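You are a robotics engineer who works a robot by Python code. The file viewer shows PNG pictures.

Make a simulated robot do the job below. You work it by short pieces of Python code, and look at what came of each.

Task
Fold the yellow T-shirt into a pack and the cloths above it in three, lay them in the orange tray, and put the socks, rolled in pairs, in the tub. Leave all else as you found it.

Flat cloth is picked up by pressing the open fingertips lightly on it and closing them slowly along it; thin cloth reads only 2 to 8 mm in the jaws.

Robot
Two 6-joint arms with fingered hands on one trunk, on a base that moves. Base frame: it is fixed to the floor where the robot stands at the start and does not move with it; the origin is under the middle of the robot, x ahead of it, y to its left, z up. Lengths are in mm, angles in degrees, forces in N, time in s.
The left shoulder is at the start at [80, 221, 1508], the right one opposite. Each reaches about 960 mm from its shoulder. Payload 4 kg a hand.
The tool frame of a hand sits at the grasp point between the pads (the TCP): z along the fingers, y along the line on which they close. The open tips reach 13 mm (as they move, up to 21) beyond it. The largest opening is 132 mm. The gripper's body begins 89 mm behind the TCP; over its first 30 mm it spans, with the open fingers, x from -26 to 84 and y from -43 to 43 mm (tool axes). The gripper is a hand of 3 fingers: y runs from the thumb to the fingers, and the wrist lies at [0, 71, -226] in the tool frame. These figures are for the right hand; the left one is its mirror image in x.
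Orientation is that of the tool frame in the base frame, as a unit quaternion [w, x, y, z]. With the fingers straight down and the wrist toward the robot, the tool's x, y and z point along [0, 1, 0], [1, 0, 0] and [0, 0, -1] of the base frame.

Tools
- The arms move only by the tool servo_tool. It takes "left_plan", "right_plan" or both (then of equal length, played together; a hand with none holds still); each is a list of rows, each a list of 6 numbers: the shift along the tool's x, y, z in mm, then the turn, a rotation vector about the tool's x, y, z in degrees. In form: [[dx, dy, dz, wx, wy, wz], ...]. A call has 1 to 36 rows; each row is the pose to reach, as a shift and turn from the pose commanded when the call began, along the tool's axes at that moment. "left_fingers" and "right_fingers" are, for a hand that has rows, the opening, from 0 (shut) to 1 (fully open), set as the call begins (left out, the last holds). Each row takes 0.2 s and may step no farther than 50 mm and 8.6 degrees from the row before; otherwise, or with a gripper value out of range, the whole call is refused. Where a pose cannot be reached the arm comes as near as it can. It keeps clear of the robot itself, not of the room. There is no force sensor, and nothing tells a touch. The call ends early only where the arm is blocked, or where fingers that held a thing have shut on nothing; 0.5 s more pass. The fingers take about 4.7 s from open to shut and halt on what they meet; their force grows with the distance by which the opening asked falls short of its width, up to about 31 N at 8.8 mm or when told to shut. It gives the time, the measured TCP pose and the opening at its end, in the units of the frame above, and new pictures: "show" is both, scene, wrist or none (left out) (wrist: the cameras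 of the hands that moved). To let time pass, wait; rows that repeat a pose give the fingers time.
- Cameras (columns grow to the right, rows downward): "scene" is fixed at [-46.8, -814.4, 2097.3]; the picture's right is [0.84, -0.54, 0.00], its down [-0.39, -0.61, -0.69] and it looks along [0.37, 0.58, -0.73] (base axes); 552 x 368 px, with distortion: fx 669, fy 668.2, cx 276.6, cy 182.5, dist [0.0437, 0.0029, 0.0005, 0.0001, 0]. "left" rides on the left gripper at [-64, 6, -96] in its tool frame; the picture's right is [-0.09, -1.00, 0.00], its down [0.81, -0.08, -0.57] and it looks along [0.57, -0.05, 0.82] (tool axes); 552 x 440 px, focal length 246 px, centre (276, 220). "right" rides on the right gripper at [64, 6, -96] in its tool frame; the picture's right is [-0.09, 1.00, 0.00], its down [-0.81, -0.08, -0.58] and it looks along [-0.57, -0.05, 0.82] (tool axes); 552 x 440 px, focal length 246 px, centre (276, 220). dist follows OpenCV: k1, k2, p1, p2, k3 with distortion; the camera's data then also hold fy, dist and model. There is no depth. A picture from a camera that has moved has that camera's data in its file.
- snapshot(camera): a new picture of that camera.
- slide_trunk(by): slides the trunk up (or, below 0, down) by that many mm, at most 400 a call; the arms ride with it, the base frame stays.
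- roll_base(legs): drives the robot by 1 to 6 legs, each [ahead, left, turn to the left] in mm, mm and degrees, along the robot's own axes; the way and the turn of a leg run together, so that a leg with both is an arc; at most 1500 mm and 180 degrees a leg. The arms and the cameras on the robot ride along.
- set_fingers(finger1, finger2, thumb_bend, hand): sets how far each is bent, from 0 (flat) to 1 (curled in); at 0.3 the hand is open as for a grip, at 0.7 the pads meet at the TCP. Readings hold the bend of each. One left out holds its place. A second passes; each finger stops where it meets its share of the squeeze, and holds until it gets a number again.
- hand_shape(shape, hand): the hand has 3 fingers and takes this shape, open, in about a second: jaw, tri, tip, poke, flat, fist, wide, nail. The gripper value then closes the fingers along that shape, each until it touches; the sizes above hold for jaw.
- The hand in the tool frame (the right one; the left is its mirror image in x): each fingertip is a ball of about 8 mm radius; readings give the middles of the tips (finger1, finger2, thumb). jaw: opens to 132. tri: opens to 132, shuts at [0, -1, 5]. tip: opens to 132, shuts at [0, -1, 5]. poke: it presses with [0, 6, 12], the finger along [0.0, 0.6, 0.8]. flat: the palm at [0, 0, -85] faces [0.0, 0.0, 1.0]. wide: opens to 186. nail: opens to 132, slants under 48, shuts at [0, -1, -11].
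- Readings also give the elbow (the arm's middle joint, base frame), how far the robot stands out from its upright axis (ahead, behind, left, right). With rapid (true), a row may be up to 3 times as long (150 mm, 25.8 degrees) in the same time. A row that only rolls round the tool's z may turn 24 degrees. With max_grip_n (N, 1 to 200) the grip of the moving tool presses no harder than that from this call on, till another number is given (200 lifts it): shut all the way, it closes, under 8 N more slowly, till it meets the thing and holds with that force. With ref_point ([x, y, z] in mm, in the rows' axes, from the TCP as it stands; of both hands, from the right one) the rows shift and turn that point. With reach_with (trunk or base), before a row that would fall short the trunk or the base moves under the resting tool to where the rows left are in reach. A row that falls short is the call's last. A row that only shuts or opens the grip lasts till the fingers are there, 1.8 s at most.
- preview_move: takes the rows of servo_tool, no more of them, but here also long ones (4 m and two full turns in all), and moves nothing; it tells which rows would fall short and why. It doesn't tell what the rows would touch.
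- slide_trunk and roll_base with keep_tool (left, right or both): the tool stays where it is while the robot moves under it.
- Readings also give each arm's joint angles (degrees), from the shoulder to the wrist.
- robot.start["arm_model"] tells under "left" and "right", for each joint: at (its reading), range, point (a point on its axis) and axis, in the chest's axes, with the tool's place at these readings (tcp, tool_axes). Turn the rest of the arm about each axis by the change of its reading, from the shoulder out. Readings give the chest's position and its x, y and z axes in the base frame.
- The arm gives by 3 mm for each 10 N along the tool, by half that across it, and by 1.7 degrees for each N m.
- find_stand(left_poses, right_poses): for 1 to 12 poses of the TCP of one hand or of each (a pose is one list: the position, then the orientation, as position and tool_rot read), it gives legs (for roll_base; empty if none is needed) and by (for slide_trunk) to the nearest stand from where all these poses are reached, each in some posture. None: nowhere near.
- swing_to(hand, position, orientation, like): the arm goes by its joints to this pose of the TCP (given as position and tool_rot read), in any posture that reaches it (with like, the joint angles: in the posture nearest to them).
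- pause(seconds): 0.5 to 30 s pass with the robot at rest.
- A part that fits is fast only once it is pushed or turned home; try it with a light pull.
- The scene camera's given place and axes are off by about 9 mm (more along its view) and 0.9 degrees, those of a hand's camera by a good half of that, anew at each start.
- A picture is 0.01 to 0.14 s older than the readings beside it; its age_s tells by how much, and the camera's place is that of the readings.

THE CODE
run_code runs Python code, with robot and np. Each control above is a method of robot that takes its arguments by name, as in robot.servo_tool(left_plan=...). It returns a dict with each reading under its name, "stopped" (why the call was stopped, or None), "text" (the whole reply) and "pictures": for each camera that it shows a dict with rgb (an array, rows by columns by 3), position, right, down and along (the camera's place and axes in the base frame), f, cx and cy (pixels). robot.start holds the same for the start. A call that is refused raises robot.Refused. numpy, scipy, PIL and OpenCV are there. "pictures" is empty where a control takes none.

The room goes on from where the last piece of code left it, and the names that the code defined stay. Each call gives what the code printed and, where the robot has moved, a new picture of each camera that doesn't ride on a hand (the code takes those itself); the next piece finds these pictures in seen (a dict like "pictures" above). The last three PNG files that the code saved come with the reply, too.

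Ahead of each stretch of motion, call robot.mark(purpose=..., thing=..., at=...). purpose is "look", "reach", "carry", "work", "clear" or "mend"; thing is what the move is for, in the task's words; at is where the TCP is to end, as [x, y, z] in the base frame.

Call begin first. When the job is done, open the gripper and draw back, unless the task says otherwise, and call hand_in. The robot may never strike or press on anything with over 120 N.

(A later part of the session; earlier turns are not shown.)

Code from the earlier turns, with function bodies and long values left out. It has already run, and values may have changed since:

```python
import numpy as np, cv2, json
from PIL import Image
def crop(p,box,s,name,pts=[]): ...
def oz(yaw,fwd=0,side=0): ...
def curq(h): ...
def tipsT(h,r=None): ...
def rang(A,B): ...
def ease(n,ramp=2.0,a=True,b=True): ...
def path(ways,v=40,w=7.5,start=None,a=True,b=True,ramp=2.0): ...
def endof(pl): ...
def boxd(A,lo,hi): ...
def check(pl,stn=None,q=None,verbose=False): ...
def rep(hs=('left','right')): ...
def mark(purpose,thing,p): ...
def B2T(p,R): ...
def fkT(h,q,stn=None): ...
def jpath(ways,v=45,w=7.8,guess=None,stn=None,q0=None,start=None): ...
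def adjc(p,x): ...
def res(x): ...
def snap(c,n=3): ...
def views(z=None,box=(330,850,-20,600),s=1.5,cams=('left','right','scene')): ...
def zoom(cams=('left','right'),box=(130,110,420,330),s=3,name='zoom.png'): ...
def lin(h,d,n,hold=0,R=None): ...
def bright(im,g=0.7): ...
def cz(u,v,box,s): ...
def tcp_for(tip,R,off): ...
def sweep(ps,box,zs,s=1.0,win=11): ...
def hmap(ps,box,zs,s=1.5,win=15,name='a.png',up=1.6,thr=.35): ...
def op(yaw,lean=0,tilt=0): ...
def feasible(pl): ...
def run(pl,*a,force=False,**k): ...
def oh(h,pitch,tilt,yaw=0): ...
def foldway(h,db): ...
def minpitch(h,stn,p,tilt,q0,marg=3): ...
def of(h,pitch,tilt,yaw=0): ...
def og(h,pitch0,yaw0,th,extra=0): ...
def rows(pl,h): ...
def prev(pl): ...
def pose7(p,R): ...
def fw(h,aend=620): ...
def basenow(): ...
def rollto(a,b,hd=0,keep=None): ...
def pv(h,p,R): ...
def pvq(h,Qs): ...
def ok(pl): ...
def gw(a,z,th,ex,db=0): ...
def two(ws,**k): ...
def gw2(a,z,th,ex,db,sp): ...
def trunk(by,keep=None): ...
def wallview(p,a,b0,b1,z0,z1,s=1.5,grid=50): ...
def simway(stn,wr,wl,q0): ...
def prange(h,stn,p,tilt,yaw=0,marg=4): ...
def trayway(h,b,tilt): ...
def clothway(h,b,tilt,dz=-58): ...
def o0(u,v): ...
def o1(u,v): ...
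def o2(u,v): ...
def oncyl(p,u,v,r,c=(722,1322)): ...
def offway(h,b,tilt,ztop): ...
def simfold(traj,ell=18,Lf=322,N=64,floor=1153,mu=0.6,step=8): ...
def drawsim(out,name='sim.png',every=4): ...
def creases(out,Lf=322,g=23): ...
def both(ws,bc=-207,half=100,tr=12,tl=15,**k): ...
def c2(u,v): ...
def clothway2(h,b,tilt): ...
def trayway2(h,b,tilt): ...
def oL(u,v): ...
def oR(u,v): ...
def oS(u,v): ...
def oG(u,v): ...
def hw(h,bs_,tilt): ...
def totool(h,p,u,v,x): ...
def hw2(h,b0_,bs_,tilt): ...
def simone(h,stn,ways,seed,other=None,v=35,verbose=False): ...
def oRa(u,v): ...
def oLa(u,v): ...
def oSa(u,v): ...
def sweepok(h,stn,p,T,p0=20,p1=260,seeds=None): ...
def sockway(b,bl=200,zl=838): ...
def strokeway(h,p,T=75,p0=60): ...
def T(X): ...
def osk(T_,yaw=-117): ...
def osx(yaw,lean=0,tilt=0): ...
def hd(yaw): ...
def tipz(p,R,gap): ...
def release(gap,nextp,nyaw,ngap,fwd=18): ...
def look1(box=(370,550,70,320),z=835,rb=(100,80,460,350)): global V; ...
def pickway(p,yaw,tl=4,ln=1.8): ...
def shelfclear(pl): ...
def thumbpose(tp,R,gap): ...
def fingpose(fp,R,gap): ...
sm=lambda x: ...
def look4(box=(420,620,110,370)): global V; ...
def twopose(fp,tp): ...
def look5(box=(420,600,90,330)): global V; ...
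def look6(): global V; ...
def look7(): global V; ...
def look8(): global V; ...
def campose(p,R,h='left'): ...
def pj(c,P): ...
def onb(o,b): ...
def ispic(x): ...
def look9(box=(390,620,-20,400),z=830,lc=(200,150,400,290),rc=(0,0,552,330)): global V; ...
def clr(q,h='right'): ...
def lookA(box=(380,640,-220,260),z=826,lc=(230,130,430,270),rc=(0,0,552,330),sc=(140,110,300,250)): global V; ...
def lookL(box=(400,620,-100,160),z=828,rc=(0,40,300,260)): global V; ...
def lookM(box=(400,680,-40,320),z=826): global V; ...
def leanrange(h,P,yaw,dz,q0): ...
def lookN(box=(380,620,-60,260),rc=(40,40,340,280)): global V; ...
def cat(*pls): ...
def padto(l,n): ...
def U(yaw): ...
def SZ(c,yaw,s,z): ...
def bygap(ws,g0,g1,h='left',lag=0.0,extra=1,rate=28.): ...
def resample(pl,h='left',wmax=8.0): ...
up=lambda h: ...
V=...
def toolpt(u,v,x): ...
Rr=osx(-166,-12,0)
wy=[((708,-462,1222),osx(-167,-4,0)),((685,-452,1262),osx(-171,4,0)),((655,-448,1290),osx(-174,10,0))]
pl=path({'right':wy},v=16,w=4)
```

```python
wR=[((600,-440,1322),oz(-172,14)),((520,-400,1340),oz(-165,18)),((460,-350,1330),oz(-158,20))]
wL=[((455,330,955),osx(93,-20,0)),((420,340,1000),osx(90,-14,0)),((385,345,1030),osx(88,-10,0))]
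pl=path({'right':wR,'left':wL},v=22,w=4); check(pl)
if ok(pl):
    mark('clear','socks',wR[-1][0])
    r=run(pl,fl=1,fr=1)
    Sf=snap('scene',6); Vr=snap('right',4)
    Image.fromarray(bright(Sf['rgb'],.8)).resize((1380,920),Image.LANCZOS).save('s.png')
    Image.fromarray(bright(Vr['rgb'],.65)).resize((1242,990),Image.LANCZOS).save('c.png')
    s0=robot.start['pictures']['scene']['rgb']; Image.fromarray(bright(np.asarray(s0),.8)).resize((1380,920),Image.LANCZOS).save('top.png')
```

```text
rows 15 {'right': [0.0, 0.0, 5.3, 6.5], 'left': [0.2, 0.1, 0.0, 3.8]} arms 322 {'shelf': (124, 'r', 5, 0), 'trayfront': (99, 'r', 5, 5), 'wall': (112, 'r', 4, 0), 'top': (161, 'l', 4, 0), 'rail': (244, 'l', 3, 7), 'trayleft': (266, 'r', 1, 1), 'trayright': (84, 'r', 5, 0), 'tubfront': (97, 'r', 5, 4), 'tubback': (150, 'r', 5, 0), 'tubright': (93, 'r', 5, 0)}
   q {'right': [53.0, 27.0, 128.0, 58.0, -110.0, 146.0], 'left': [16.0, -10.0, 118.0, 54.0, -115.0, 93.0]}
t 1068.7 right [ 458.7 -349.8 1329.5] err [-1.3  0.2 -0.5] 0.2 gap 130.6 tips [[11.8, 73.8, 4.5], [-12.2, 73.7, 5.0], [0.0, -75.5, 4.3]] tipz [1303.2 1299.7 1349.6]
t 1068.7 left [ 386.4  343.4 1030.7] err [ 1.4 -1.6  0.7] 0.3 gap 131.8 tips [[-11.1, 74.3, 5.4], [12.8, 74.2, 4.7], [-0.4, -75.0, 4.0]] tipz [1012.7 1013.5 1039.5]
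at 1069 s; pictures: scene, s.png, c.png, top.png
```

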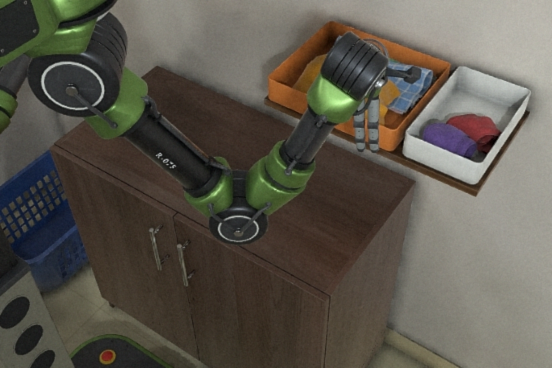

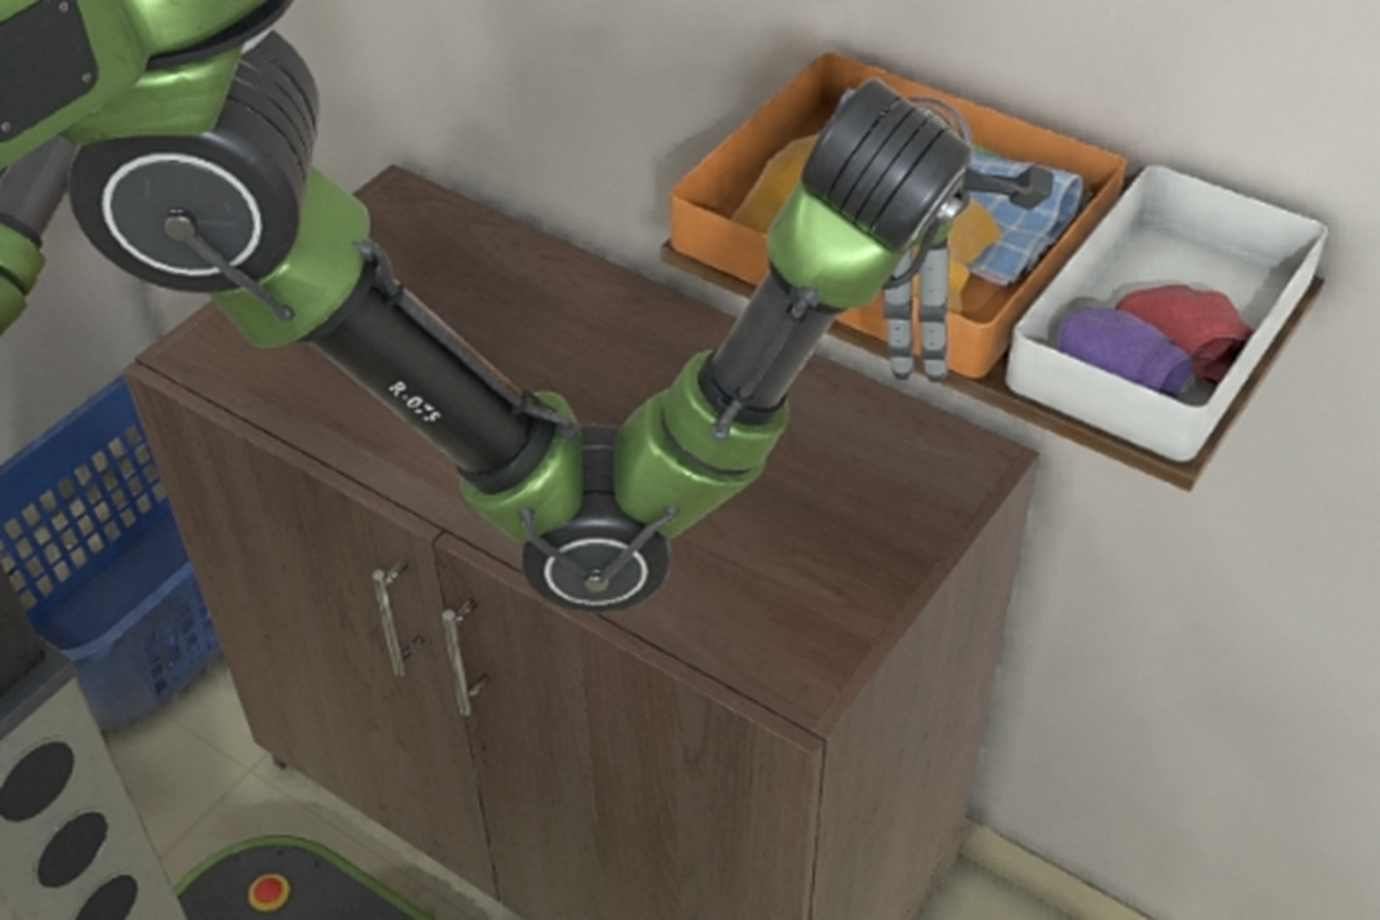

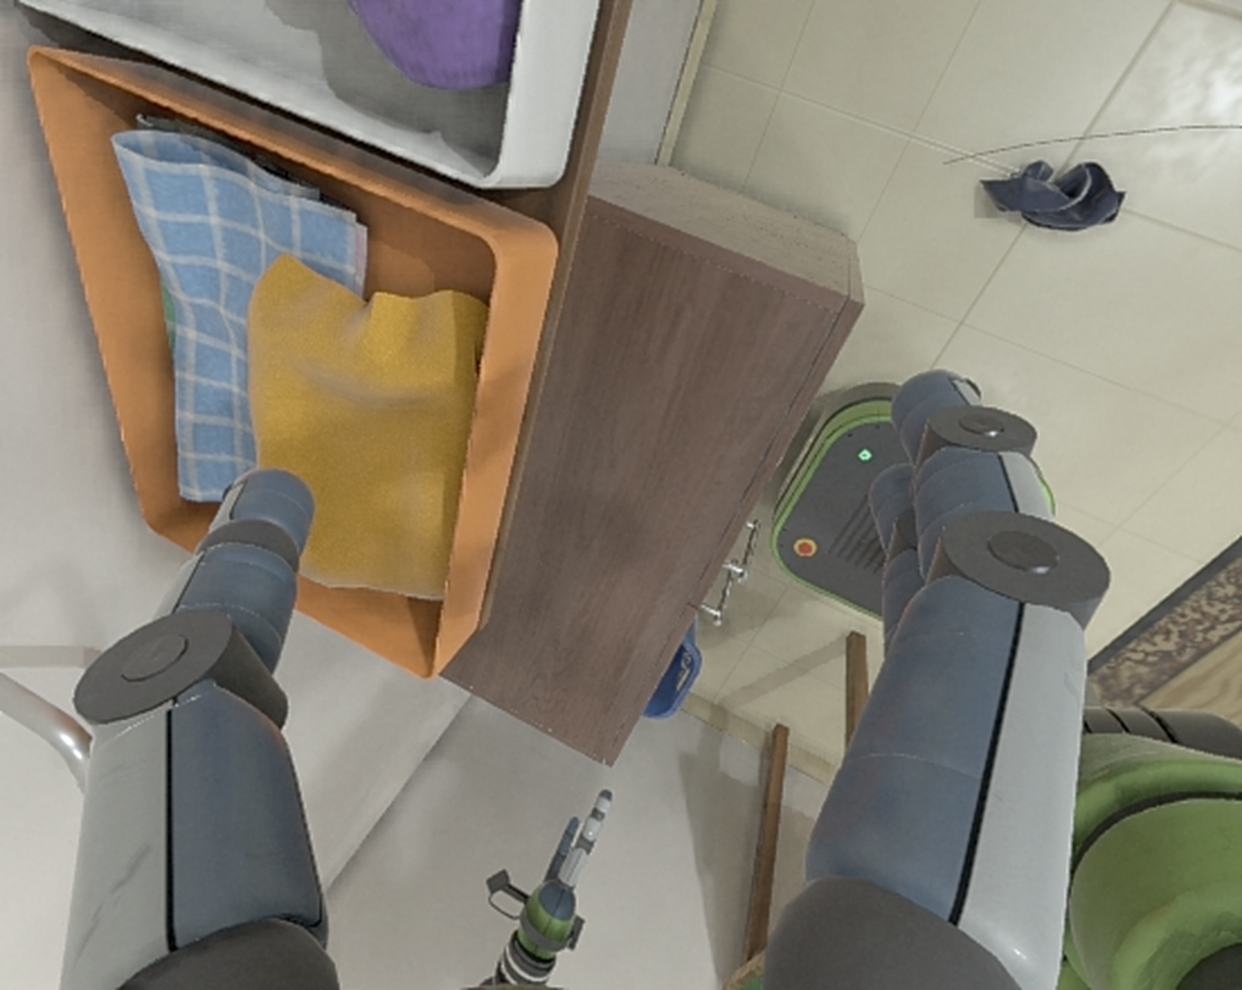

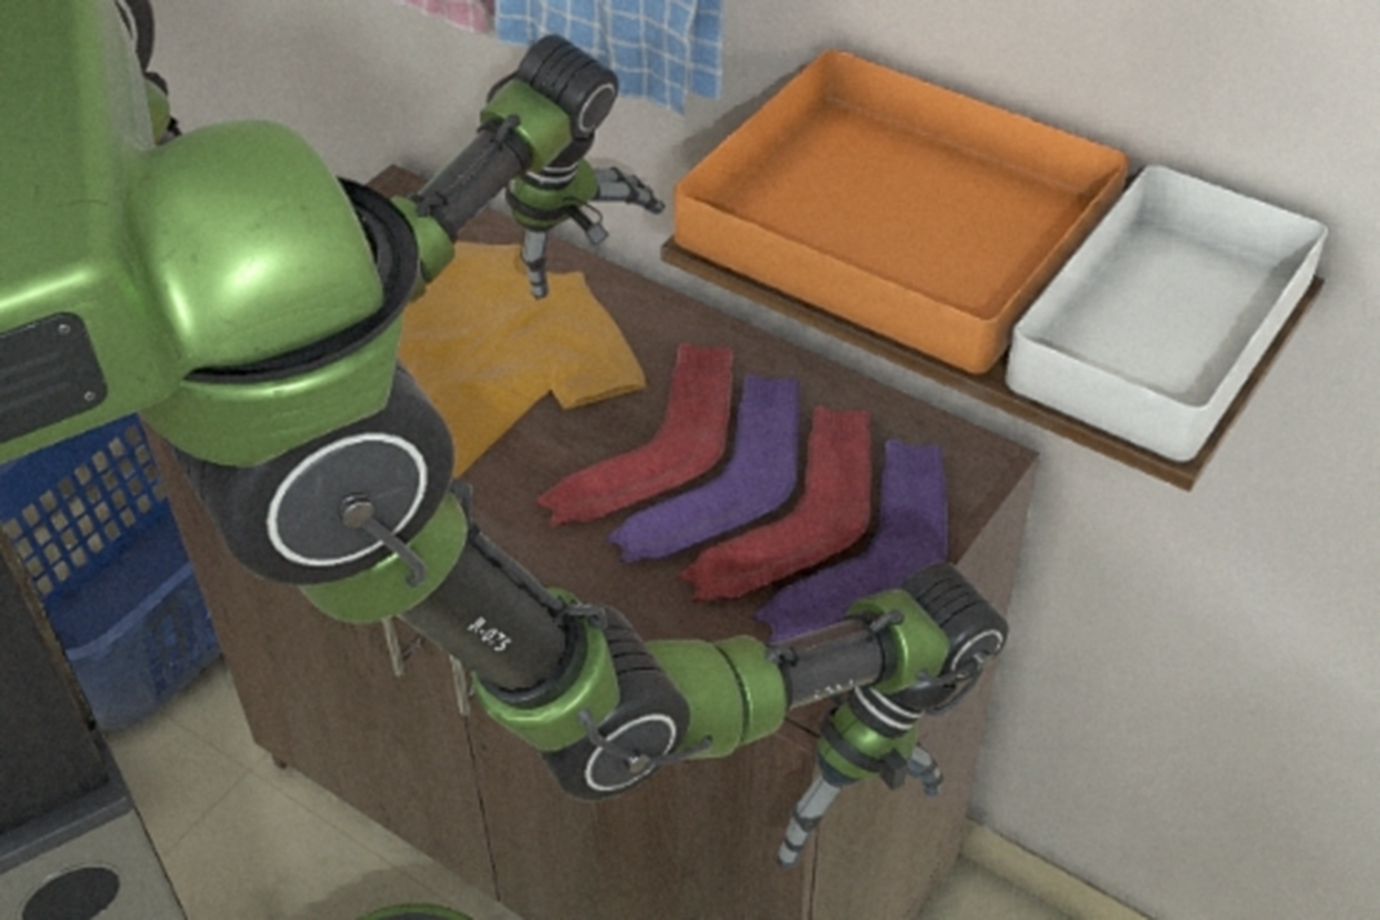

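Request:
hand_in()

```text
Handed in.
```

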